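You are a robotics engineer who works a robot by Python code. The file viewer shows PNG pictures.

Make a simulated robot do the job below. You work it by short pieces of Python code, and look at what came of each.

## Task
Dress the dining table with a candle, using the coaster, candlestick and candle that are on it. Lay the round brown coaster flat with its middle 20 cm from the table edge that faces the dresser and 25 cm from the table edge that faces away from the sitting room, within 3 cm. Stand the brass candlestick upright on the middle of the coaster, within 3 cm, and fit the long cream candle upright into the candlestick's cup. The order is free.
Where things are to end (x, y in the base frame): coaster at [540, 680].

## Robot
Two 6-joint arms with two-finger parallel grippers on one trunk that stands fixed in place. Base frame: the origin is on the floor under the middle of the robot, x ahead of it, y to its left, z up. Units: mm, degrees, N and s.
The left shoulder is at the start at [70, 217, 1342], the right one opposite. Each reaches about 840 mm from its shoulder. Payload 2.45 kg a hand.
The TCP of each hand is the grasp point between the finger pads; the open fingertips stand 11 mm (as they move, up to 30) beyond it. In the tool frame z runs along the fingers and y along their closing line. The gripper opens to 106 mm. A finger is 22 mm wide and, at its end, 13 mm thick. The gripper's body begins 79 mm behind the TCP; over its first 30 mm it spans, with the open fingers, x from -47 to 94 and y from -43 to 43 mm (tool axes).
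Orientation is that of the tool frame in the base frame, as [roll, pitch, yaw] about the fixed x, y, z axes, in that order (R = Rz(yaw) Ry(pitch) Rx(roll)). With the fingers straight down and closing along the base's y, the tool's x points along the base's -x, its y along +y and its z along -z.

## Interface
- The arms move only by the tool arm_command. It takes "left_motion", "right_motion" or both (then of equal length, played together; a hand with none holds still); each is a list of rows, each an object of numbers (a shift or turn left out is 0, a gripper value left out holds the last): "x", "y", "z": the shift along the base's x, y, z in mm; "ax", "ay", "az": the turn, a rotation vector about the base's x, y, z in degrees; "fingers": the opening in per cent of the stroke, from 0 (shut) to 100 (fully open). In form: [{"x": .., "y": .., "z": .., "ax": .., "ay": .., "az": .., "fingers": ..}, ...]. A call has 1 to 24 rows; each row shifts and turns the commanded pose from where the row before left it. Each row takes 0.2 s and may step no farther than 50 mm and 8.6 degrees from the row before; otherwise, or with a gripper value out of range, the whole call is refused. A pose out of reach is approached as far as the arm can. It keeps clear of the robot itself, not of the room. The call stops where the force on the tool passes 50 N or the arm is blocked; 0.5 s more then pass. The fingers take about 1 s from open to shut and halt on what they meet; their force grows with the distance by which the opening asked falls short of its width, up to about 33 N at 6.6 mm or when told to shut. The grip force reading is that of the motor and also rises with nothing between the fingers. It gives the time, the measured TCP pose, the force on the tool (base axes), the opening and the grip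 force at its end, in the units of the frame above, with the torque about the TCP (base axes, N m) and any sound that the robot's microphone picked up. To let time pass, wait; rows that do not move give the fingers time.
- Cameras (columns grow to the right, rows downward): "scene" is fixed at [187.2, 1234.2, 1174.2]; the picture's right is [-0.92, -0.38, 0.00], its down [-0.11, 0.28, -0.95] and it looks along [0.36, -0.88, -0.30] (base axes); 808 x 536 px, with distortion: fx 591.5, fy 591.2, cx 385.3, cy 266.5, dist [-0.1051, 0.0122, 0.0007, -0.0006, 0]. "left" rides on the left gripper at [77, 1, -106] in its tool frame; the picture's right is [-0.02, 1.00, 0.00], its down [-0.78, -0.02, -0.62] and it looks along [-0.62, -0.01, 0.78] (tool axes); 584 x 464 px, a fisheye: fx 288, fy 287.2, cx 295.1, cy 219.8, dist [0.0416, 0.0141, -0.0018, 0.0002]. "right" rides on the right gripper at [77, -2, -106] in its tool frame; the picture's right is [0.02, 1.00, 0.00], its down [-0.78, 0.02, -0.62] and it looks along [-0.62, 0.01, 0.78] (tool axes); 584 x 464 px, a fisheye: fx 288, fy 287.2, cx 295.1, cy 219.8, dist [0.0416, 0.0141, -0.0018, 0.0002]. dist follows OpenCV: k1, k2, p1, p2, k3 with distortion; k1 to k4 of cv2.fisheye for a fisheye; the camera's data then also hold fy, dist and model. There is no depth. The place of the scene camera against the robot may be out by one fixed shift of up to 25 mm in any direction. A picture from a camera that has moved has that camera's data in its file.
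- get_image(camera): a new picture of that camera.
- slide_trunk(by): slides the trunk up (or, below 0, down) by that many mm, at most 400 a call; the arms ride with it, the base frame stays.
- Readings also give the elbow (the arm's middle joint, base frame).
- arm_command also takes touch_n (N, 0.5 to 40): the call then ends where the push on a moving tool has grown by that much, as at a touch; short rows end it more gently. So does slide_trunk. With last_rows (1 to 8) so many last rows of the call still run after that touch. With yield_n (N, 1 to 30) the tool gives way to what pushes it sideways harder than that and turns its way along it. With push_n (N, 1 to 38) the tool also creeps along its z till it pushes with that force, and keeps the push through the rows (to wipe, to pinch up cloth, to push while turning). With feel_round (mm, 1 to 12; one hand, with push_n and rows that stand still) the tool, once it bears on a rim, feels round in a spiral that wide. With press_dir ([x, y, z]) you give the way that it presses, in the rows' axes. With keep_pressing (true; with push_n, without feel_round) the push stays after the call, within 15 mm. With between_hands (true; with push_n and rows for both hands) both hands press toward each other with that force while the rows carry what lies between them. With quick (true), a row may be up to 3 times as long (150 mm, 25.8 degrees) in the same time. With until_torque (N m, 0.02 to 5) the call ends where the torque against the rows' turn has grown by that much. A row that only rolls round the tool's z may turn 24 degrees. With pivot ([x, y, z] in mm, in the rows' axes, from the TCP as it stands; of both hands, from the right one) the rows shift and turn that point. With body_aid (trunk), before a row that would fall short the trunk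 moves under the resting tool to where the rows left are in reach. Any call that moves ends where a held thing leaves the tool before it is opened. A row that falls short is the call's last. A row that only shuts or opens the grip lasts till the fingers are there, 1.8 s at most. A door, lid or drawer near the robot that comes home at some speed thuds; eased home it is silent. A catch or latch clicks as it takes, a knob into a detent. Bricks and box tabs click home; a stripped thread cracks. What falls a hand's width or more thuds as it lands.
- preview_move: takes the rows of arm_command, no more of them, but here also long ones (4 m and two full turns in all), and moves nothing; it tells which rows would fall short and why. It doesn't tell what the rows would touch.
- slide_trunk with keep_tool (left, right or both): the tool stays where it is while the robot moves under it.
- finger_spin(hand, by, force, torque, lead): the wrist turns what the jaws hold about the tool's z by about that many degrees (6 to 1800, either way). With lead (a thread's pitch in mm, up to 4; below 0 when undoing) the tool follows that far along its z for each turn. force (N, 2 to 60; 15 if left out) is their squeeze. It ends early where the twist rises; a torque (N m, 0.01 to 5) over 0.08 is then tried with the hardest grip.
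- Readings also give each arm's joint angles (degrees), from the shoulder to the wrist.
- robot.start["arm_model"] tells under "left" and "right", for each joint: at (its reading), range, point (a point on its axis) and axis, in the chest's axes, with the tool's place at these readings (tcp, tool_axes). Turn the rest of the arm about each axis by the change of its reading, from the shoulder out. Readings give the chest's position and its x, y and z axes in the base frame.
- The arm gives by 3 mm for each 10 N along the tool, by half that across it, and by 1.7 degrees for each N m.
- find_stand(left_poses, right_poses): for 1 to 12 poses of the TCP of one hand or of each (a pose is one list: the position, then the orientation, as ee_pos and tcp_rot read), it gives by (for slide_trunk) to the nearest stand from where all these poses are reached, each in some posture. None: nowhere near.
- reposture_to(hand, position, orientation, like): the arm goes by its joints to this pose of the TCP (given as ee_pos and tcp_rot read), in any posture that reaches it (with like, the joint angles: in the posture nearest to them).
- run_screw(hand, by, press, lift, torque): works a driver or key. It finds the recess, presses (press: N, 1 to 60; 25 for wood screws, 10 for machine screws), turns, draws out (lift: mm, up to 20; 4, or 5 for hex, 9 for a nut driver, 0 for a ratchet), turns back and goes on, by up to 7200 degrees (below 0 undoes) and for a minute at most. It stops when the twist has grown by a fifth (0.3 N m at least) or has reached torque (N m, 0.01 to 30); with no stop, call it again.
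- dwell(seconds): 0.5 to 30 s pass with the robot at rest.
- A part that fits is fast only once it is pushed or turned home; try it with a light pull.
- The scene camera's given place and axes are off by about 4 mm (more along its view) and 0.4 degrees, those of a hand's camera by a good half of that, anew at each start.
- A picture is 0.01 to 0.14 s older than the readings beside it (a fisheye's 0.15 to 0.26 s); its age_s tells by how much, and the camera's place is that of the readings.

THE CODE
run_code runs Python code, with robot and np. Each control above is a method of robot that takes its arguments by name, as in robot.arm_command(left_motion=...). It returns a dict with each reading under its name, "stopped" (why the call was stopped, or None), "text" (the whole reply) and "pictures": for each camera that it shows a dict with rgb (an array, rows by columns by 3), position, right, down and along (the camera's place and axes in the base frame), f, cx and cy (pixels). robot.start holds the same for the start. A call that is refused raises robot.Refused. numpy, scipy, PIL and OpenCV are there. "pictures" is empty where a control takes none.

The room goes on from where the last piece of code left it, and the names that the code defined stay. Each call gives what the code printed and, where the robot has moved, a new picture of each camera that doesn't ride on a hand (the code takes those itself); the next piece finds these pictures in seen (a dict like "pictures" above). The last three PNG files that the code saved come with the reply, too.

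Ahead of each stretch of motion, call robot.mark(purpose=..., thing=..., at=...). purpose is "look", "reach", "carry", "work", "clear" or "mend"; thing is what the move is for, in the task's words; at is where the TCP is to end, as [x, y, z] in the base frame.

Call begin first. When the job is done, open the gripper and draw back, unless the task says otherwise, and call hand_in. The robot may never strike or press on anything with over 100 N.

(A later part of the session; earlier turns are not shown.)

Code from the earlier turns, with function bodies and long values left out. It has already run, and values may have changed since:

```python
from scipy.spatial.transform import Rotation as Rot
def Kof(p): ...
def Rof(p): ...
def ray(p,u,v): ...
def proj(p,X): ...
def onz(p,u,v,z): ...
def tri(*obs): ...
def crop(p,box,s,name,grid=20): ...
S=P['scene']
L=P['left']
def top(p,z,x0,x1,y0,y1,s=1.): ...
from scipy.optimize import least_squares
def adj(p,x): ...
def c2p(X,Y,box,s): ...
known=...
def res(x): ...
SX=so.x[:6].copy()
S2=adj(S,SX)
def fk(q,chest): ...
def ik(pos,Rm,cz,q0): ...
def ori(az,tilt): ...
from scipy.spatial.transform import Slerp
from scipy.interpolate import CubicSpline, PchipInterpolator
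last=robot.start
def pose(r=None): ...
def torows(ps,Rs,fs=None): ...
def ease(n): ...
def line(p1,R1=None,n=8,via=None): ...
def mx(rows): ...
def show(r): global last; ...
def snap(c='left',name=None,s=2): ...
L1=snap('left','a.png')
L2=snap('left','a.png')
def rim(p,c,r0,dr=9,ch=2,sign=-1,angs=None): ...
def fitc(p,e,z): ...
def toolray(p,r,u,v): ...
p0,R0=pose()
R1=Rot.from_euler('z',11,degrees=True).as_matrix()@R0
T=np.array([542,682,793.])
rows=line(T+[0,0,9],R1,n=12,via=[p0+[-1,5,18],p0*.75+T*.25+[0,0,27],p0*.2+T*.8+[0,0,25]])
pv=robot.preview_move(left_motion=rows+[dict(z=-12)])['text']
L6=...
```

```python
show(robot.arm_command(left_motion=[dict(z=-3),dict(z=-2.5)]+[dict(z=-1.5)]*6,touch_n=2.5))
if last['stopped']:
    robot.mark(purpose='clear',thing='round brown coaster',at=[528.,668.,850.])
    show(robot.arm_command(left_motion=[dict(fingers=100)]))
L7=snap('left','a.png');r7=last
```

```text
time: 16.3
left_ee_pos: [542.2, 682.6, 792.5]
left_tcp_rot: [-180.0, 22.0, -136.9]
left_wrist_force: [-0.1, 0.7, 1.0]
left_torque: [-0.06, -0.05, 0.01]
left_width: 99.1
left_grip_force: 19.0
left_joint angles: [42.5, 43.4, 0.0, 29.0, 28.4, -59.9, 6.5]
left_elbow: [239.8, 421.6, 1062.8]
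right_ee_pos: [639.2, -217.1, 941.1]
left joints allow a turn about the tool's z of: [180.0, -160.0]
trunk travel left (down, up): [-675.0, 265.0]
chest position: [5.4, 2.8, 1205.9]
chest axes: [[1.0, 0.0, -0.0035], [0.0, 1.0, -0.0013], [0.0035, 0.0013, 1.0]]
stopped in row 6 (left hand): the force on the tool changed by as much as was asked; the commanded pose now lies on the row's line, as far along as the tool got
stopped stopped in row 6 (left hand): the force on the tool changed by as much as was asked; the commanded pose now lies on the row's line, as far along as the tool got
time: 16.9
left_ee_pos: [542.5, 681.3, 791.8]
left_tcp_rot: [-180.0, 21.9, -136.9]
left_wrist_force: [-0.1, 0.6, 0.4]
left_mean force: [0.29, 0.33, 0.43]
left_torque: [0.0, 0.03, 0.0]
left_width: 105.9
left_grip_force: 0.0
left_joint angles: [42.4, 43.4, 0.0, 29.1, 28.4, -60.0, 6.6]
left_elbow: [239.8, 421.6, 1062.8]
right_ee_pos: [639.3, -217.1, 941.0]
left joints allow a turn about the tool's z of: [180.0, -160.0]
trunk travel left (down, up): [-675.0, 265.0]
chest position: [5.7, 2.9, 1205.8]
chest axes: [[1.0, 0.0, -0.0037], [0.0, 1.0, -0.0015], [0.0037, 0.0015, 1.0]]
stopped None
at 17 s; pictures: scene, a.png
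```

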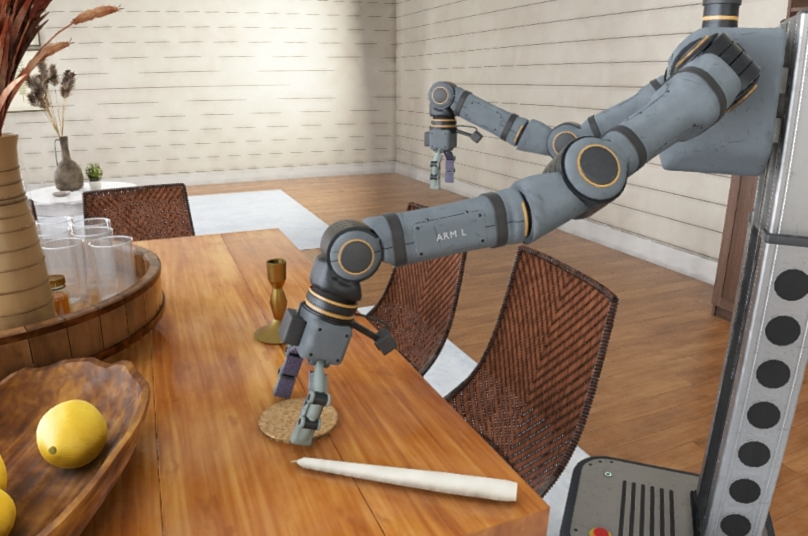

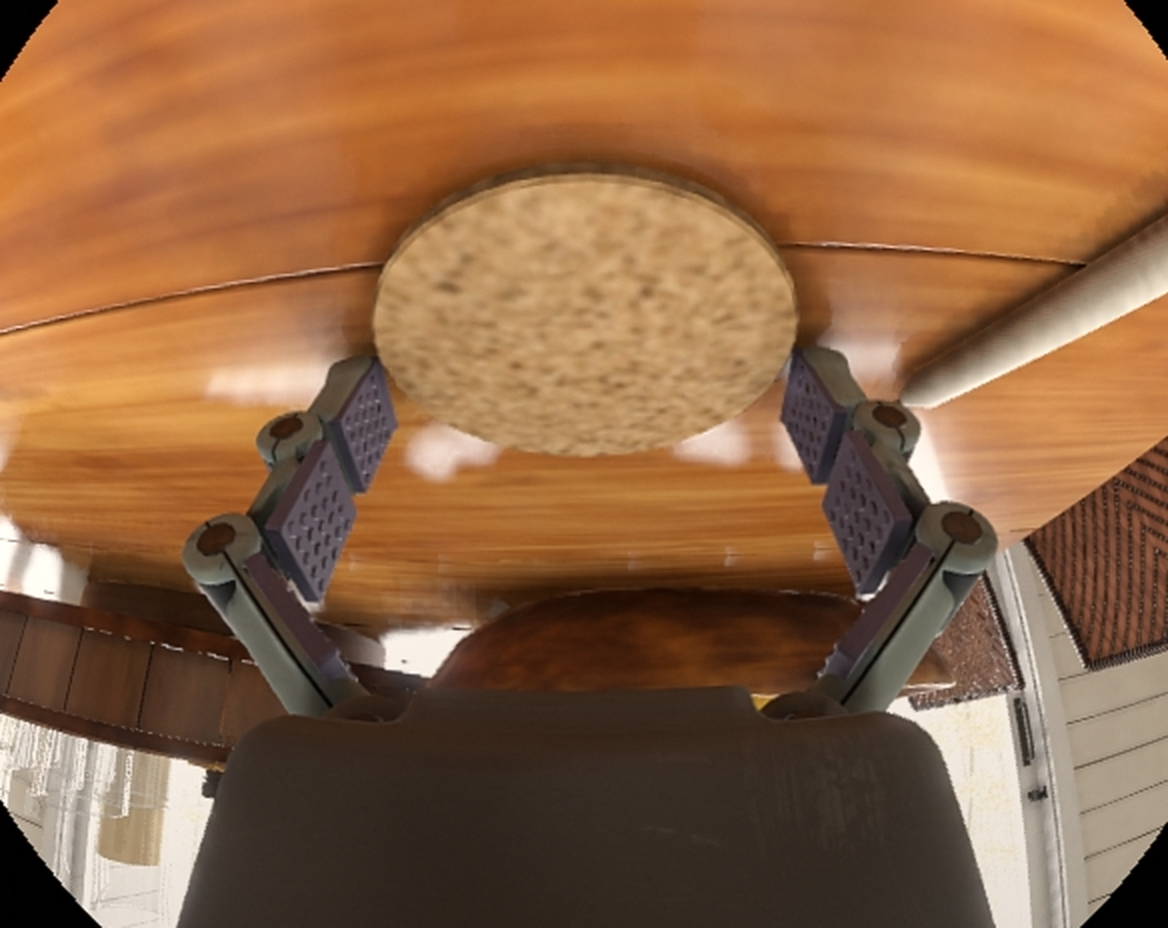

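```python
e=rim(L7,[540,680,777.5],50,4);print('coaster',fitc(L7,e,777.5))
# candlestick profile from the first scene picture
def atplane(p,u,v,c):
    o,d=ray(p,u,v);n=np.array(c,float)-o;n[2]=0;return o+d*np.dot(np.array(c)-o,n)/np.dot(d,n)
c=[711,454,0]
for a,b_ in [((265.6,261.5),(285.7,260)),((267.4,278.5),(285.7,277)),((269.4,302),(287,301)),((253.5,334.5),(306.5,331))]:
    A,B=atplane(S2,*a,c),atplane(S2,*b_,c);print((A+B)/2,np.linalg.norm(A-B))
def segd(p,a,b):
    a=np.array(a,float);b=np.array(b,float);t=np.clip(np.dot(p-a,b-a)/np.dot(b-a,b-a),0,1);return np.linalg.norm(p-a-t*(b-a))
def sim(rows,p=None,Rm=None,q=None,cz=None,every=1):
    if p is None: p,Rm=pose()
    q=np.array(last['left_joint angles']) if q is None else q;cz=cz or last['chest position'][2]
    for i,r in enumerate(rows):
        p=p+[r.get(k,0) for k in 'xyz'];Rm=Rot.from_rotvec(np.radians([r.get(k,0) for k in('ax','ay','az')])).as_matrix()@Rm
        q,e,pts=ik(p,Rm,cz,q)
        cl=min(segd(pts[3]*(1-t)+pts[5]*t,(388,35,862),(186,282,862)) for t in np.linspace(0,1,6))
        if i%every==0 or i==len(rows)-1: print(i,p,q,round(e,1),'elb',pts[3],'chair',round(cl))
    return p,Rm,q
Rs_=ori(25,45);cup=np.array([711,454,885.]);Gs=cup-14*Rs_[:,2];pre=Gs-70*Rs_[:,2]
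p0,R0=pose()
n=14;s=ease(n);W=np.array([p0,p0+[-5,-5,40],[555,590,915],pre]);t=np.r_[0,np.cumsum(np.linalg.norm(np.diff(W,axis=0),axis=1))];t/=t[-1]
ps=PchipInterpolator(t,W)(s);RR=Slerp([0,1],Rot.from_matrix([R0,Rs_]))(np.clip((s-.07)/.93,0,1)).as_matrix()
rows=torows(ps,RR);rows[6]['fingers']=70;print(mx(rows),Gs);sim(rows,every=2)
print(robot.preview_move(left_motion=rows)['text'])
```

```text
coaster (array([539.9, 678. ,  50.1]), np.float64(0.3935641540725783))
[708.  451.9 907.1] 32.42759257755937
[708.1 452.  878. ] 29.802180596416722
[707.9 451.9 836.4] 28.989589160869148
[707.9 451.9 779.9] 88.92808762346952
(np.float64(37.65645526103163), np.float64(3.0004082080179137)) [702.  449.8 894.9]
0 [541.4 681.1 798.2] [ 43.1  43.7   0.   29.5  28.  -61.2   6.6] 0.0 elb [ 239.1  422.  1064.3] chair 252
2 [537.5 675.6 834.6] [ 33.7  47.9   0.   46.3  33.6 -68.2  12.1] 0.0 elb [ 205.8  437.5 1051.9] chair 246
4 [544.4 634.6 888.3] [ 21.8  54.1   0.   69.   39.9 -72.6  22.3] 0.0 elb [ 162.8  457.6 1050.2] chair 258
6 [558.9 578.  919. ] [ 16.3  55.4   0.   83.9  38.7 -74.   30.3] 0.0 elb [ 146.4  461.4 1047.3] chair 261
8 [585.9 523.9 933.7] [ 18.   48.4   0.   90.7  30.1 -75.9  31.1] 0.0 elb [ 159.6  439.2 1022.6] chair 226
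10 [625.3 468.1 942.5] [ 23.2  35.9   0.   91.8  17.5 -76.9  26.7] 0.0 elb [192.6 390.9 991.3] chair 169
12 [652.6 434.4 944.4] [ 26.5  27.8   0.   89.9   9.8 -75.4  23.3] 0.0 elb [214.4 355.3 978.9] chair 141
13 [657.2 428.9 944.4] [ 27.   26.5   0.   89.4   8.6 -75.   22.8] 0.0 elb [217.9 349.4 977.5] chair 137
every row is in reach
at 17 s; pictures: scene
```

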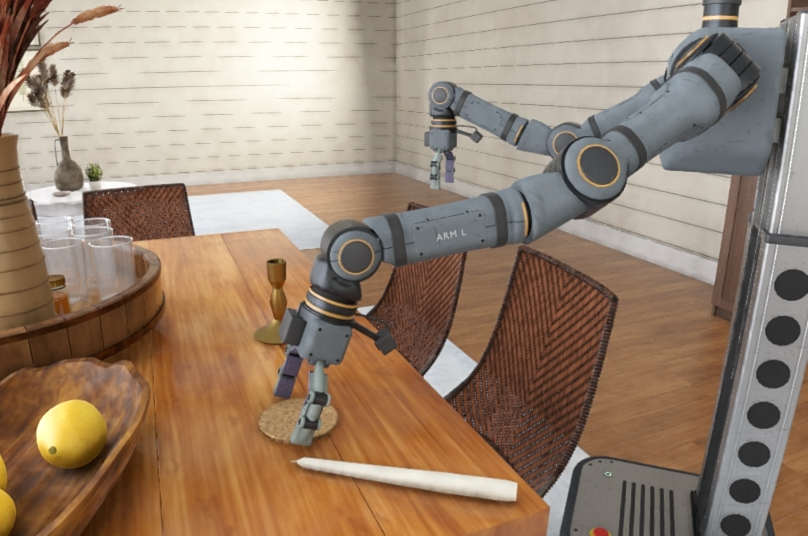

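```python
robot.mark(purpose='reach',thing='brass candlestick',at=[float(v) for v in Gs])
show(robot.arm_command(left_motion=rows))
L8=snap('left','a.png');r8=last;S8=snap('scene')
crop(L8,(240,0,350,180),6,'b.png',10)
```

```text
time: 20.8
left_ee_pos: [656.8, 429.3, 945.3]
left_tcp_rot: [-180.0, 45.3, -155.2]
left_wrist_force: [-0.2, -0.5, 0.4]
left_torque: [0.0, 0.02, -0.01]
left_width: 74.0
left_grip_force: 0.0
left_joint angles: [25.8, 26.8, 0.0, 90.4, 8.7, -74.3, 23.2]
left_elbow: [212.5, 352.8, 976.3]
right_ee_pos: [639.2, -217.5, 941.0]
left joints allow a turn about the tool's z of: [190.0, -150.0]
trunk travel left (down, up): [-675.0, 265.0]
chest position: [5.3, 1.3, 1206.9]
chest axes: [[1.0, 0.0, -0.0037], [0.0, 1.0, -0.0007], [0.0037, 0.0007, 1.0]]
stopped None
at 21 s; pictures: scene, a.png, b.png
```

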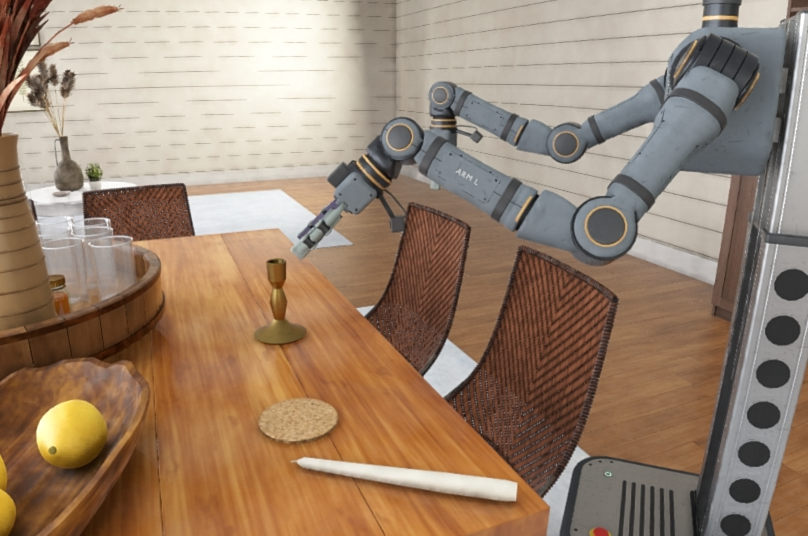

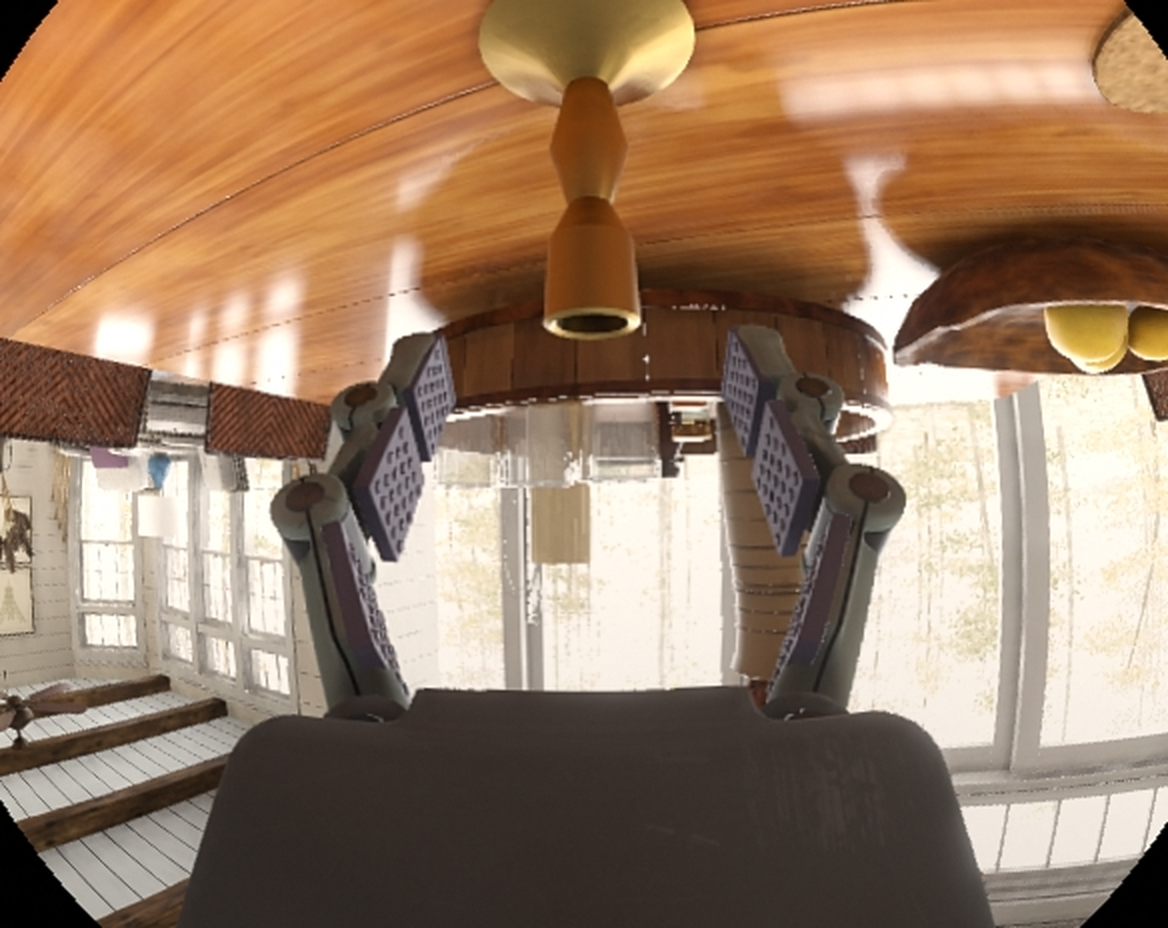

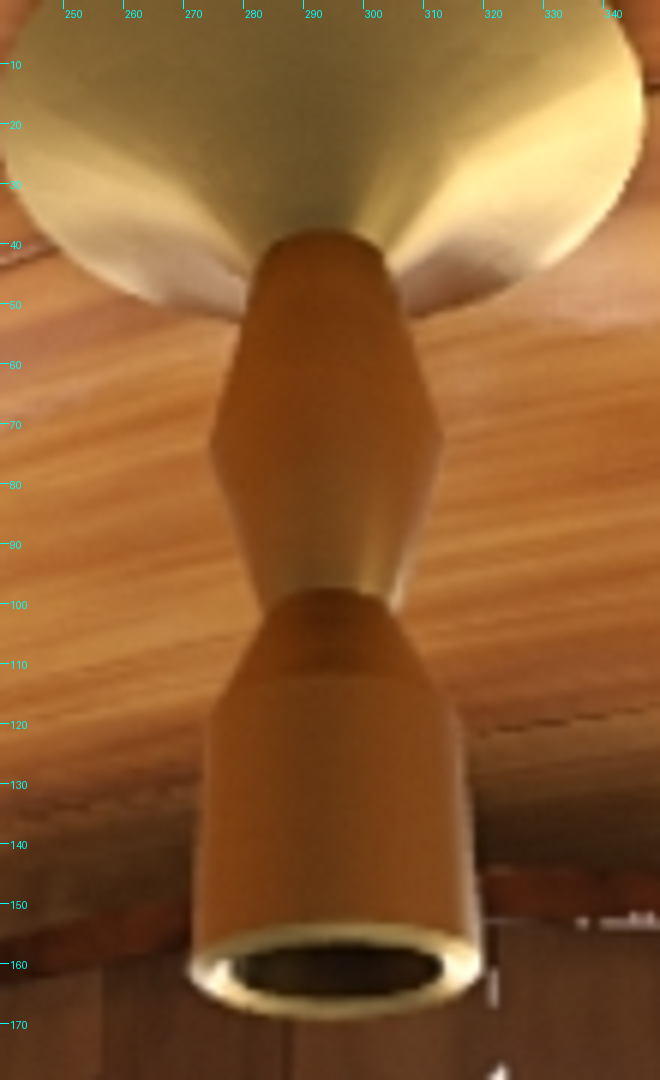

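```python
X,e=tri((L,479.5,161.2),(L1,193.3,179.7),(L8,295.4,161));print(X,e)
for a,b_ in [((271,161.3),(320,160.7)),((278,161.3),(313.5,160.7)),((274,120),(315.8,119)),((274.4,73.5),(313.3,72.5))]:
    A,B=atplane(L8,*a,X),atplane(L8,*b_,X);print((A+B)/2,np.linalg.norm(A-B))
print('candle tip',tri((L1,483,100),(L2,527,179.5),(L6,446.5,188)))
```

```text
[710.3 453.6 901.5] [1.8, 1.1, 0.8]
[710.2 454.  902.2] 33.450850845120875
[710.1 454.1 902.2] 24.211303812248598
[710.1 454.1 870.7] 29.737938206727925
[710.2 453.9 830.3] 29.537449359138343
candle tip (array([494.8, 760.7, 775.7]), [0.3, 0.3, 0.2])
at 21 s; pictures: none, as the robot has not moved
```

```python
p0,R0=pose()
Gs=np.array([710,454,887.])-15*R0[:,2]+1.2*R0[:,1]
rows=line(Gs,None,n=6);rows[1]['fingers']=55
robot.mark(purpose='reach',thing='brass candlestick',at=[float(v) for v in Gs])
show(robot.arm_command(left_motion=rows+[dict(fingers=36),dict(fingers=20)]))
L9=snap('left','a.png');r9=last;crop(snap('scene'),(230,200,380,360),6,'b.png')
```

```text
time: 23.6
left_ee_pos: [699.9, 450.2, 897.2]
left_tcp_rot: [180.0, 45.1, -155.3]
left_wrist_force: [1.4, -0.2, 0.7]
left_mean force: [0.79, -0.51, 0.35]
left_torque: [0.03, 0.07, 0.03]
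left_width: 31.2
left_grip_force: 32.8
left_joint angles: [32.6, 23.2, 0.0, 71.7, 6.4, -62.3, 19.0]
left_elbow: [242.2, 333.5, 992.0]
right_ee_pos: [638.8, -218.4, 940.9]
left joints allow a turn about the tool's z of: [190.0, -150.0]
trunk travel left (down, up): [-675.0, 265.0]
chest position: [5.7, 0.9, 1206.9]
chest axes: [[1.0, -0.0001, -0.004], [0.0001, 1.0, -0.0004], [0.004, 0.0004, 1.0]]
stopped None
at 24 s; pictures: scene, a.png, b.png
```

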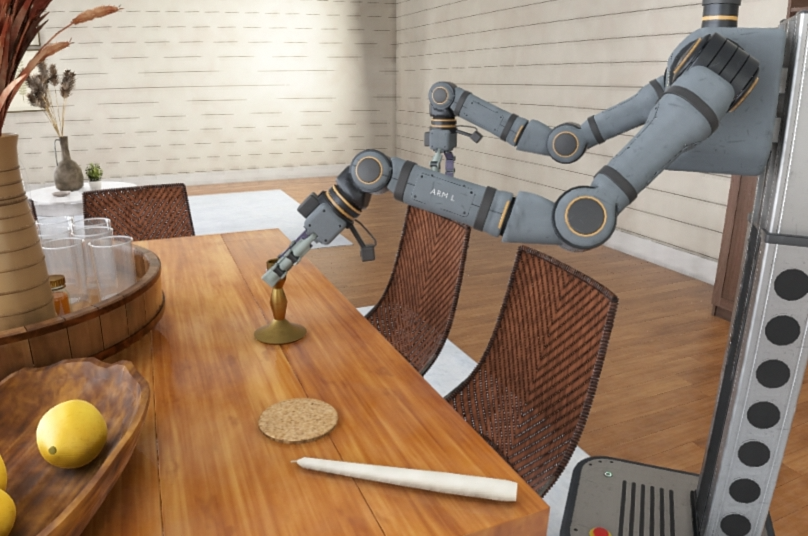

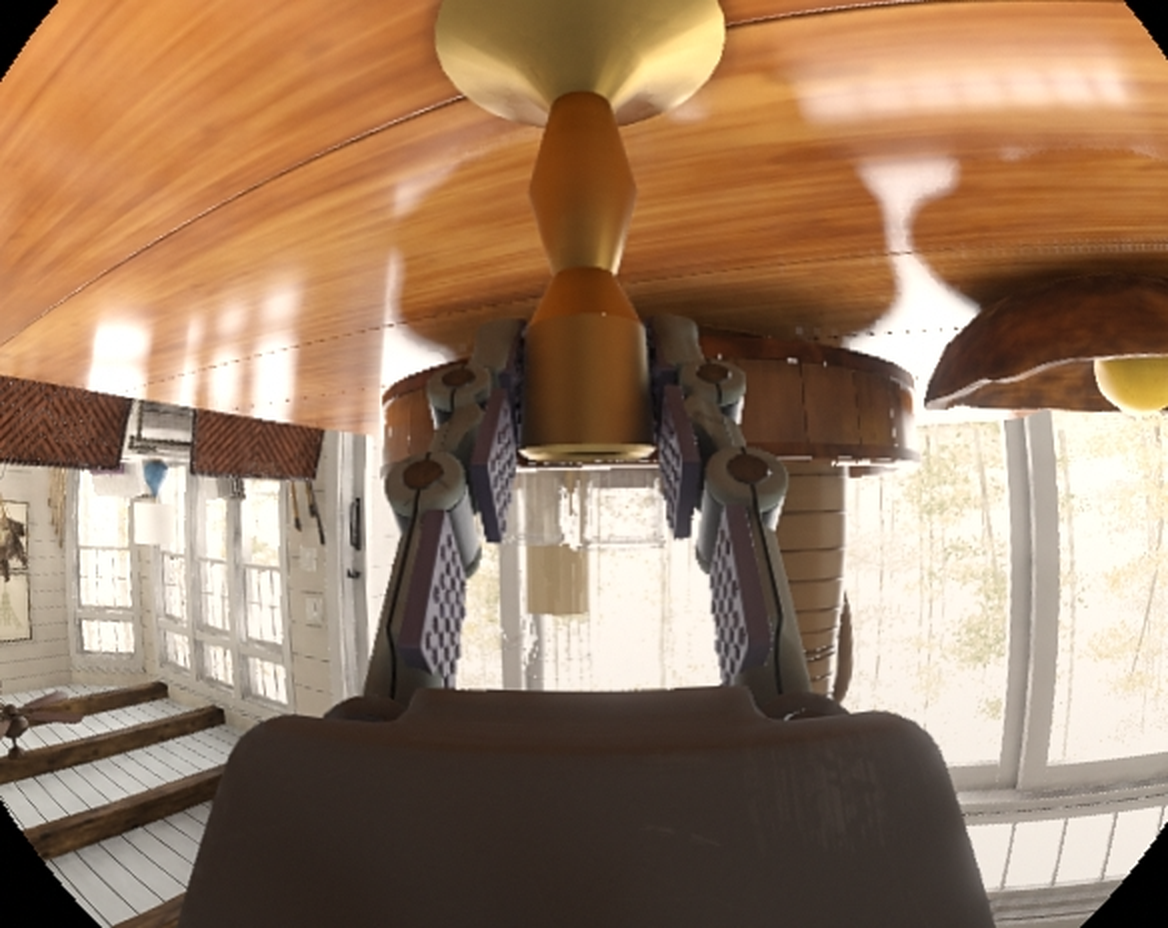

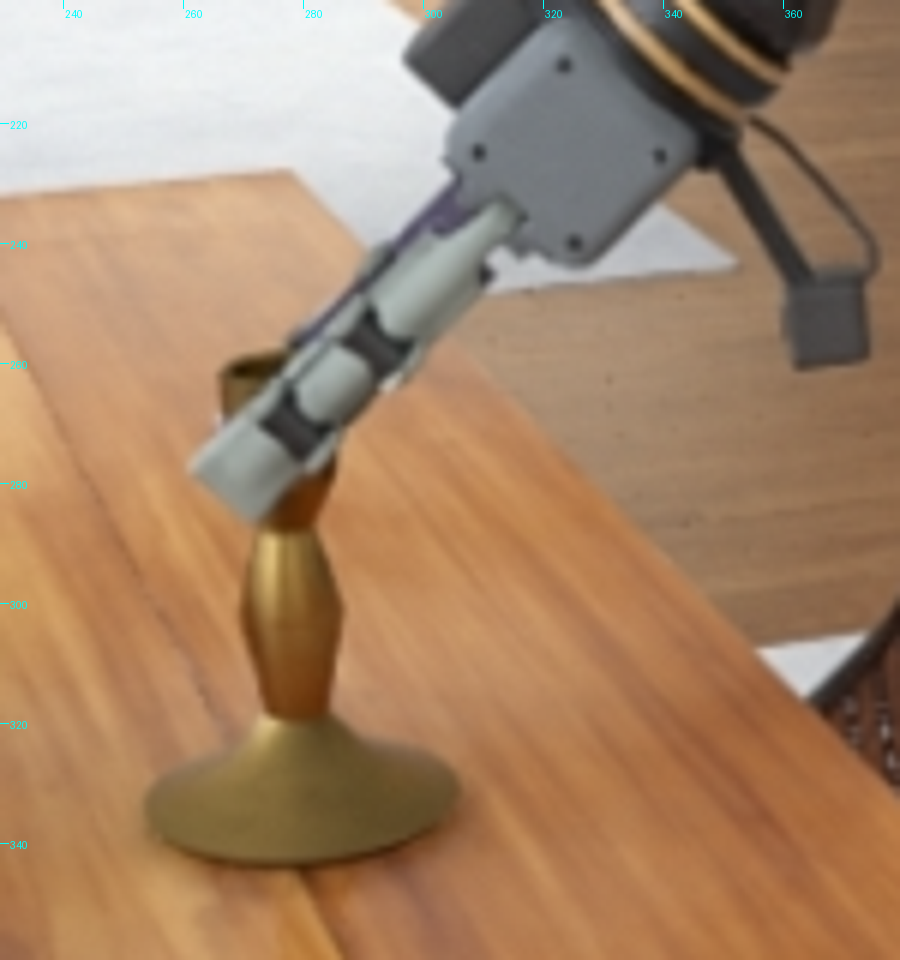

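```python
p0,R0=pose();R1=Rot.from_euler('z',10,degrees=True).as_matrix()@R0
T=np.array([530.5,673,902.])
rows=line(T+[0,0,11],R1,n=14,via=[p0+[-4,5,24],p0*.75+T*.25+[0,0,38],p0*.15+T*.85+[0,0,33]]);print(mx(rows))
pv=robot.preview_move(left_motion=rows+[dict(z=-14)])['text'];print(pv)
if 'every row' in pv:
    robot.mark(purpose='carry',thing='brass candlestick',at=[float(v) for v in T])
    show(robot.arm_command(left_motion=rows))
    L10=snap('left','a.png');r10=last;crop(snap('scene'),(230,280,380,460),6,'b.png')
```

```text
(np.float64(32.072354926034684), np.float64(0.9533073929961152))
every row is in reach
time: 25.8
left_ee_pos: [597.1, 588.1, 936.7]
left_tcp_rot: [179.8, 45.4, -149.1]
left_wrist_force: [0.1, 0.2, 0.1]
left_torque: [-0.01, 0.0, 0.04]
left_width: 20.8
left_grip_force: 0.0
left_joint angles: [14.9, 53.7, 0.0, 84.1, 31.4, -60.7, 29.7]
left_elbow: [143.4, 456.9, 1042.2]
right_ee_pos: [638.9, -218.2, 940.6]
left joints allow a turn about the tool's z of: [200.0, -140.0]
trunk travel left (down, up): [-675.0, 265.0]
chest position: [5.3, 1.6, 1206.9]
chest axes: [[1.0, -0.0001, -0.0038], [0.0001, 1.0, -0.001], [0.0038, 0.001, 1.0]]
stopped in row 9 (left hand): the held thing left the tool; the commanded pose is now the measured one
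stopped stopped in row 9 (left hand): the held thing left the tool; the commanded pose is now the measured one
at 26 s; pictures: scene, a.png, b.png
```

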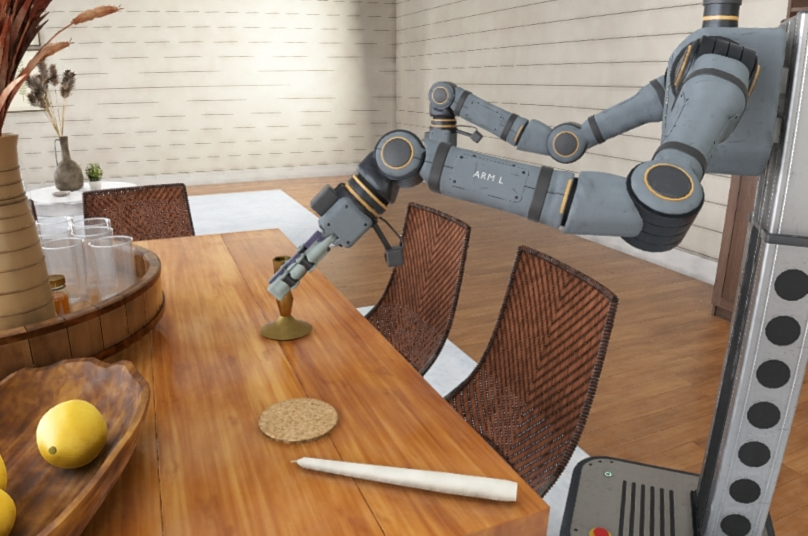

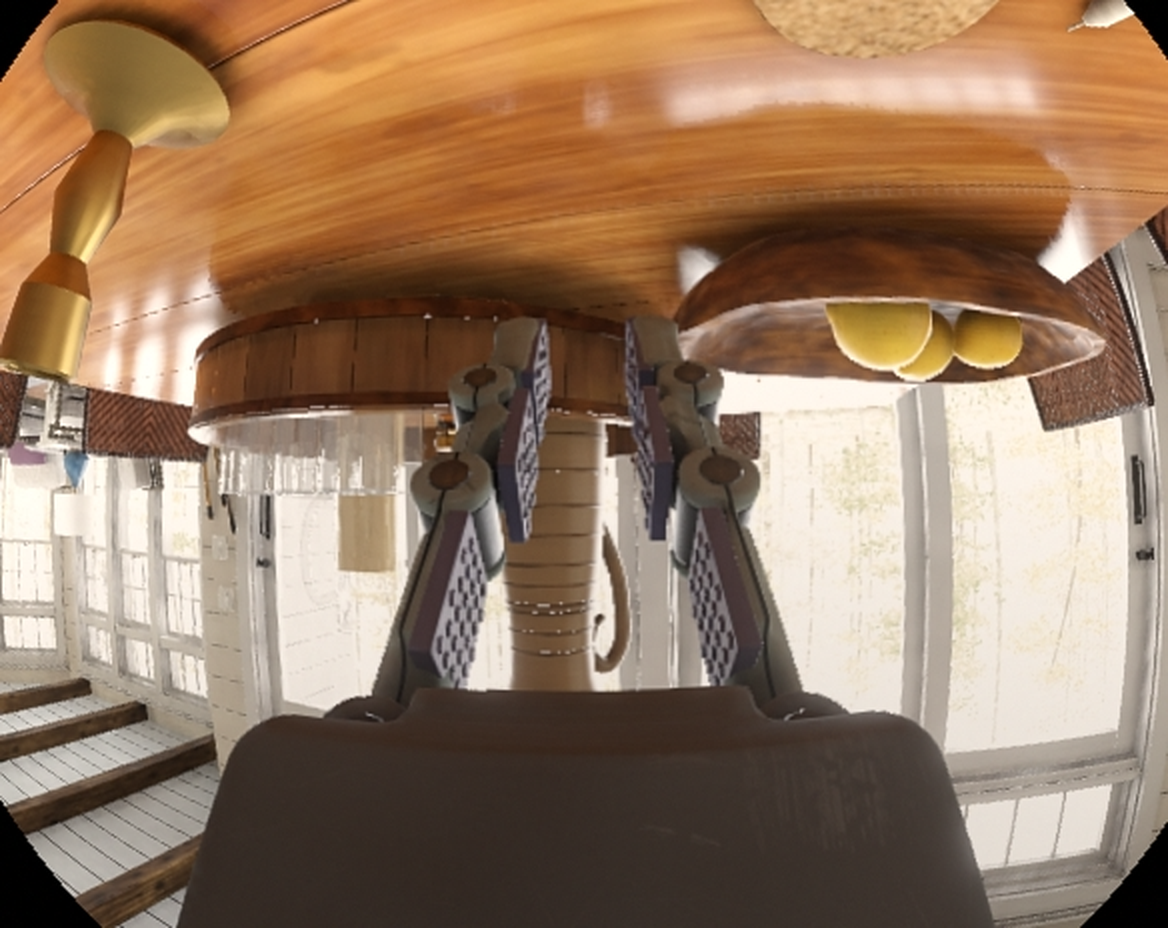

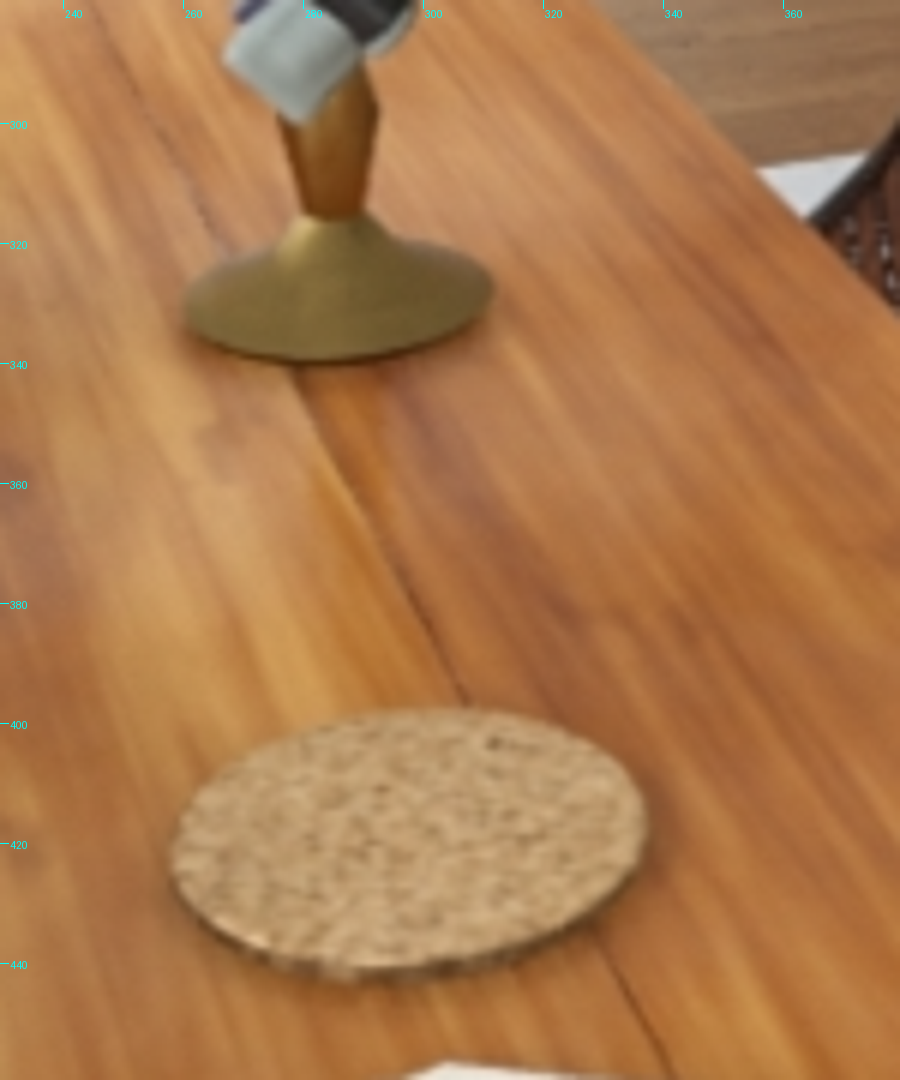

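```python
print(r10['text'])
import time
time.sleep(1.5)
L11=snap('left','a.png');S11=snap('scene');crop(S11,(230,230,340,360),8,'b.png',10);crop(L11,(0,0,130,210),5,'c.png',10)
```

```text
time: 25.8
left_ee_pos: [597.1, 588.1, 936.7]
left_tcp_rot: [179.8, 45.4, -149.1]
left_wrist_force: [0.1, 0.2, 0.1]
left_torque: [-0.01, 0.0, 0.04]
left_width: 20.8
left_grip_force: 0.0
left_joint angles: [14.9, 53.7, 0.0, 84.1, 31.4, -60.7, 29.7]
left_elbow: [143.4, 456.9, 1042.2]
right_ee_pos: [638.9, -218.2, 940.6]
right_tcp_rot: [179.9, -0.2, -179.9]
right_wrist_force: [0.3, 0.1, 1.4]
right_torque: [0.03, 0.0, -0.01]
right_width: 106.1
right_grip_force: 0.1
right_joint angles: [54.2, 0.2, 0.0, 59.7, 0.2, -113.9, -0.1]
right_elbow: [331.0, -219.6, 1051.3]
left joints allow a turn about the tool's z of: [200.0, -140.0]
trunk travel left (down, up): [-675.0, 265.0]
chest position: [5.3, 1.6, 1206.9]
chest axes: [[1.0, -0.0001, -0.0038], [0.0001, 1.0, -0.001], [0.0038, 0.001, 1.0]]
stopped in row 9 (left hand): the held thing left the tool; the commanded pose is now the measured one
at 26 s; pictures: a.png, b.png, c.png
```

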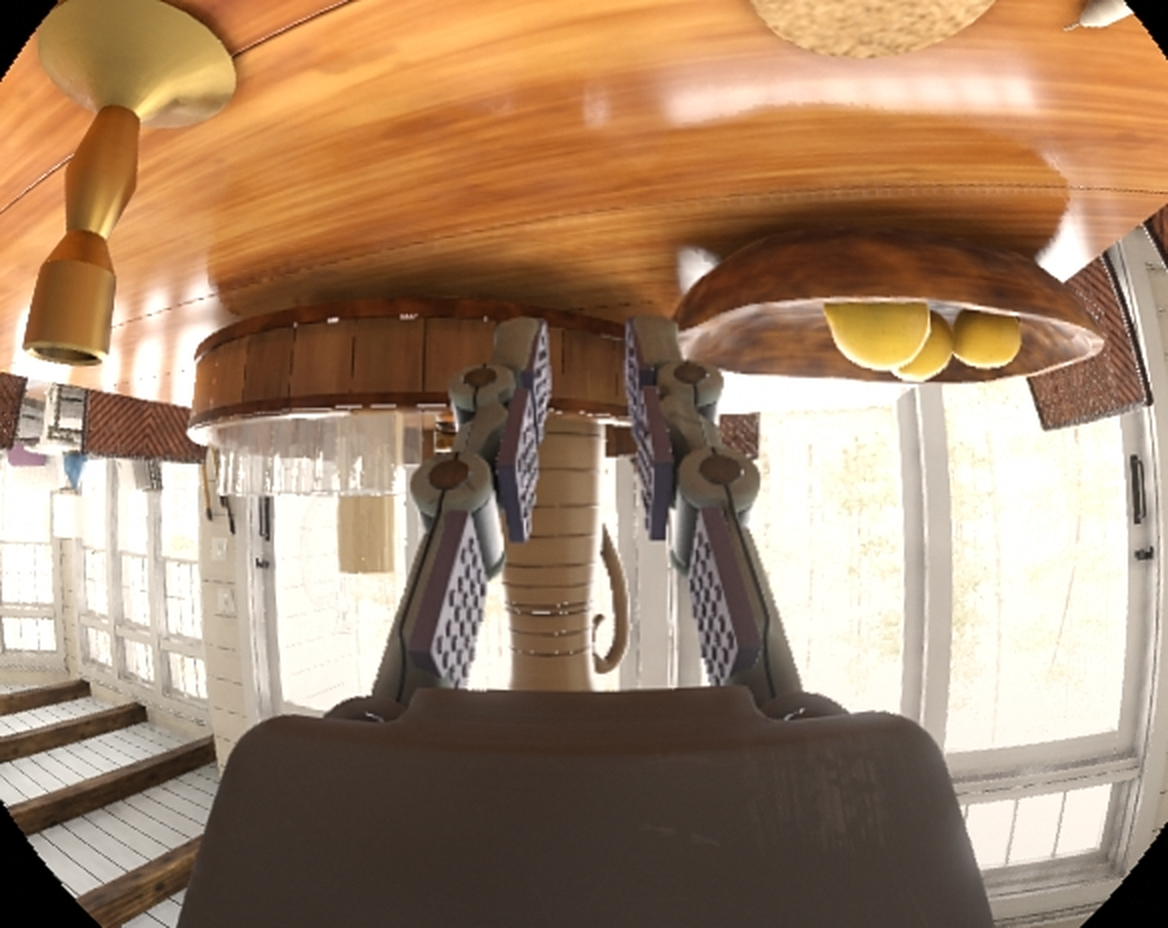

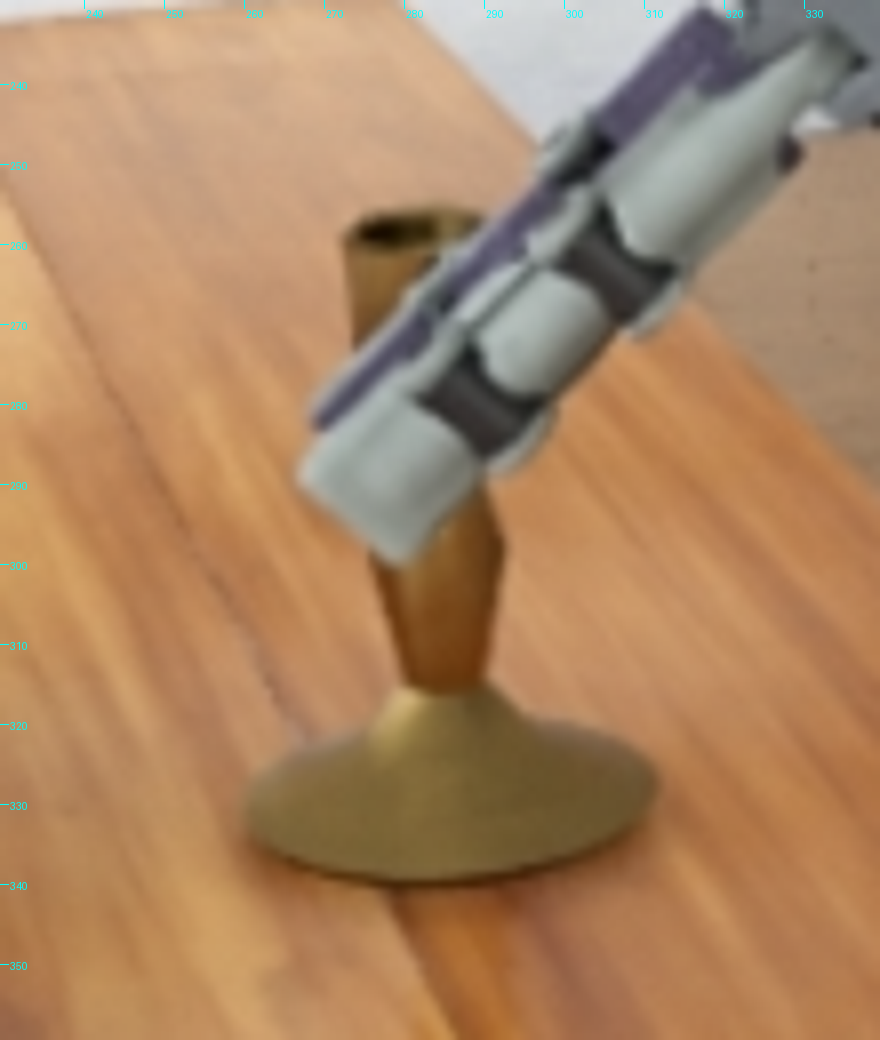

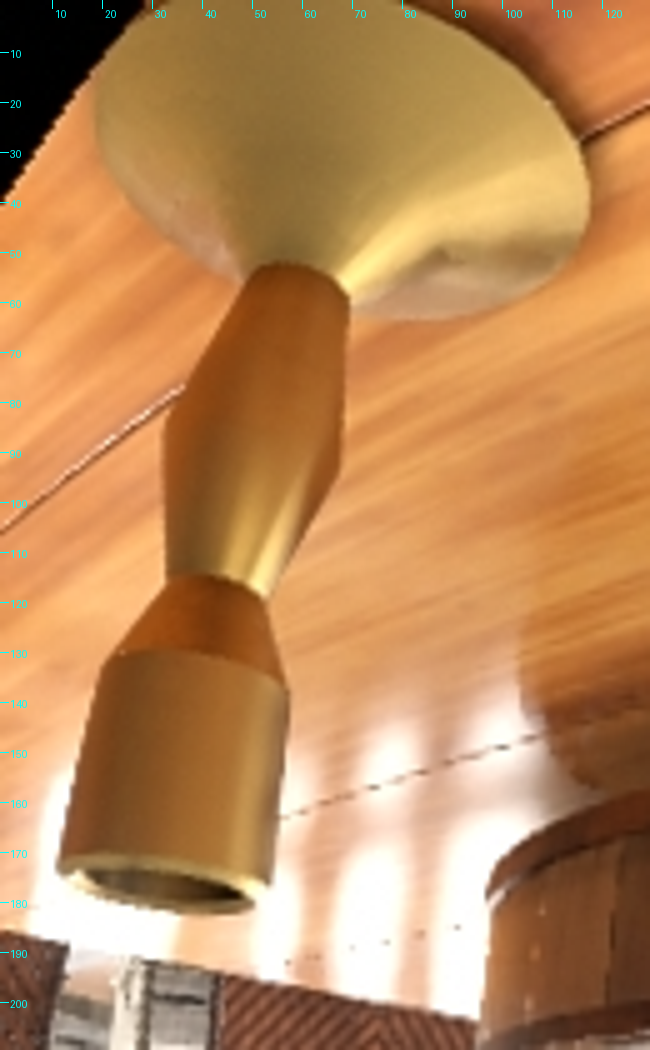

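```python
# refit the scene camera on points now known from the hand camera
kn=known+[(np.array([576.3,504,777.5]),(336,357.5)),(np.array([710.2,454,902]),(275.7,260.7)),(np.array([710.2,454,775.5]),(280,332.5)),(np.array([539.5,678.7,777.5]),(298,418.3)),(np.array([494.8,760.7,778]),(296,461.5))]
def res2(x):
    q=adj(S,x);return np.concatenate([x[:3]/14,x[3:]/.3]+[(proj(q,X)[0]-uv)/.8 for X,uv in kn])
so=least_squares(res2,SX);SX=so.x;print(np.round(SX,2),so.fun[6:]*.8);S2=adj(S,SX)
print('cup',tri((S2,282,257.6),(L11,32.7,176)),'base',onz(S2,286,328.7,775.5))
e=np.array([(18.5,22),(24,38),(35,49),(85,63.5),(100,61),(112,52),(117.5,38),(112,22),(100,11),(85,3),(23,6)],float);print(fitc(L11,e,775.5))
def clearance(rows,c,zt=903):
    p,Rm=pose();m=[]
    for r in rows:
        p=p+[r.get(k,0) for k in 'xyz'];Rm=Rot.from_rotvec(np.radians([r.get(k,0) for k in('ax','ay','az')])).as_matrix()@Rm
        pts=np.array([p+Rm@[x,y,z] for x in(-11,11) for y in(-55,-35,35,55) for z in(27,0,-30)])
        m.append(round(min(np.hypot(np.linalg.norm(q[:2]-c[:2]),max(0,q[2]-zt)) for q in pts)))
    return m
```

```text
[-3.1  5.   9.5 -0.2 -0.   0.4] [ 0.9 -0.5 -0.  -0.3 -0.2 -0.4 -0.8  0.3 -0.1 -0.3 -0.   1.1 -0.2  0.1
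  0.5 -0.4 -0.4  0.3]
cup (array([708.3, 437.4, 904.2]), [0.7, 0.7]) base [709.3 435.5 775.5]
(array([711.1, 435.9,  45.5]), np.float64(0.3631707991028037))
at 26 s; pictures: none, as the robot has not moved
```

```python
c=np.array([709,437,852.5])
for az,tl in((18,62),(10,62)):
    Rs_=ori(az,tl);Gs=c-15*Rs_[:,2];pre=c-100*Rs_[:,2]
    rows=line(pre,Rs_,n=9,via=[[600,480,925]]);rows[0]['fingers']=62
    print(az,mx(rows),clearance(rows,c));p,Rm,q=sim(rows,every=4);sim([dict(zip('xyz',Gs-pre))],p,Rm,q)
    print('camera low',Gs+Rs_@[97,0,-100],Gs+Rs_@[94,0,-79])
```

```text
18 (np.float64(27.575017264684647), np.float64(3.0551966385126783)) [126, 111, 89, 72, 63, 62, 63, 66, 69]
0 [597.1 580.2 936.6] [ 15.2  53.    0.   84.9  30.5 -61.   29.7] 0.0 elb [ 146.   454.2 1037.3] chair 249
4 [599.9 481.3 925.2] [  4.9  46.7   0.  100.6  17.  -55.7  38.3] 0.0 elb [ 117.5  433.1 1001.5] chair 209
8 [625.  409.7 899.4] [  5.3  29.7   0.  100.1   2.6 -47.6  31.1] 0.0 elb [123.8 364.1 947.7] chair 125
0 [696.4 432.9 859.5] [ 20.3  22.5   0.   74.8   2.7 -36.1  20.9] 0.0 elb [193.4 330.3 954.6] chair 105
camera low [569.1 391.6 820.8] [588.1 397.7 813.6]
10 (np.float64(26.050466713608827), np.float64(3.875603490011159)) [126, 111, 91, 75, 67, 67, 66, 67, 69]
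0 [597.1 580.5 936.6] [ 15.1  53.2   0.   84.8  31.  -60.7  29.4] 0.0 elb [ 145.5  454.9 1038. ] chair 250
4 [599.6 487.3 926.4] [  3.   51.6   0.   99.5  24.6 -50.3  35.2] 0.0 elb [ 109.5  449.9 1019.4] chair 232
8 [622.  421.7 899.4] [  2.8  38.2   0.   98.7  17.5 -40.5  23.9] 0.0 elb [111.3 400.6 970.2] chair 163
0 [696.  434.7 859.5] [ 19.6  26.3   0.   73.6  20.2 -32.9   5.1] 0.0 elb [187.8 348.5 961. ] chair 119
camera low [564.2 411.5 820.8] [583.8 414.9 813.6]
at 26 s; pictures: none, as the robot has not moved
```

```python
robot.mark(purpose='mend',thing='brass candlestick',at=[float(v) for v in Gs])
show(robot.arm_command(left_motion=rows))
L12=snap('left','a.png');r12=last;S12=snap('scene')
crop(L12,(230,0,360,230),5,'b.png',10);crop(S12,(240,230,350,360),8,'c.png',10)
```

```text
time: 28.6
left_ee_pos: [619.7, 421.1, 897.7]
left_tcp_rot: [180.0, 62.2, -169.9]
left_wrist_force: [0.0, -0.3, -0.7]
left_torque: [0.0, -0.03, 0.0]
left_width: 65.4
left_grip_force: 0.1
left_joint angles: [1.4, 38.5, 0.0, 99.5, 16.5, -39.6, 25.3]
left_elbow: [103.1, 402.7, 971.9]
right_ee_pos: [638.5, -217.9, 941.0]
left joints allow a turn about the tool's z of: [190.0, -140.0]
trunk travel left (down, up): [-675.0, 265.0]
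chest position: [4.8, 1.3, 1206.9]
chest axes: [[1.0, 0.0, -0.0034], [0.0, 1.0, -0.0008], [0.0034, 0.0008, 1.0]]
stopped None
at 29 s; pictures: scene, a.png, b.png, c.png
```

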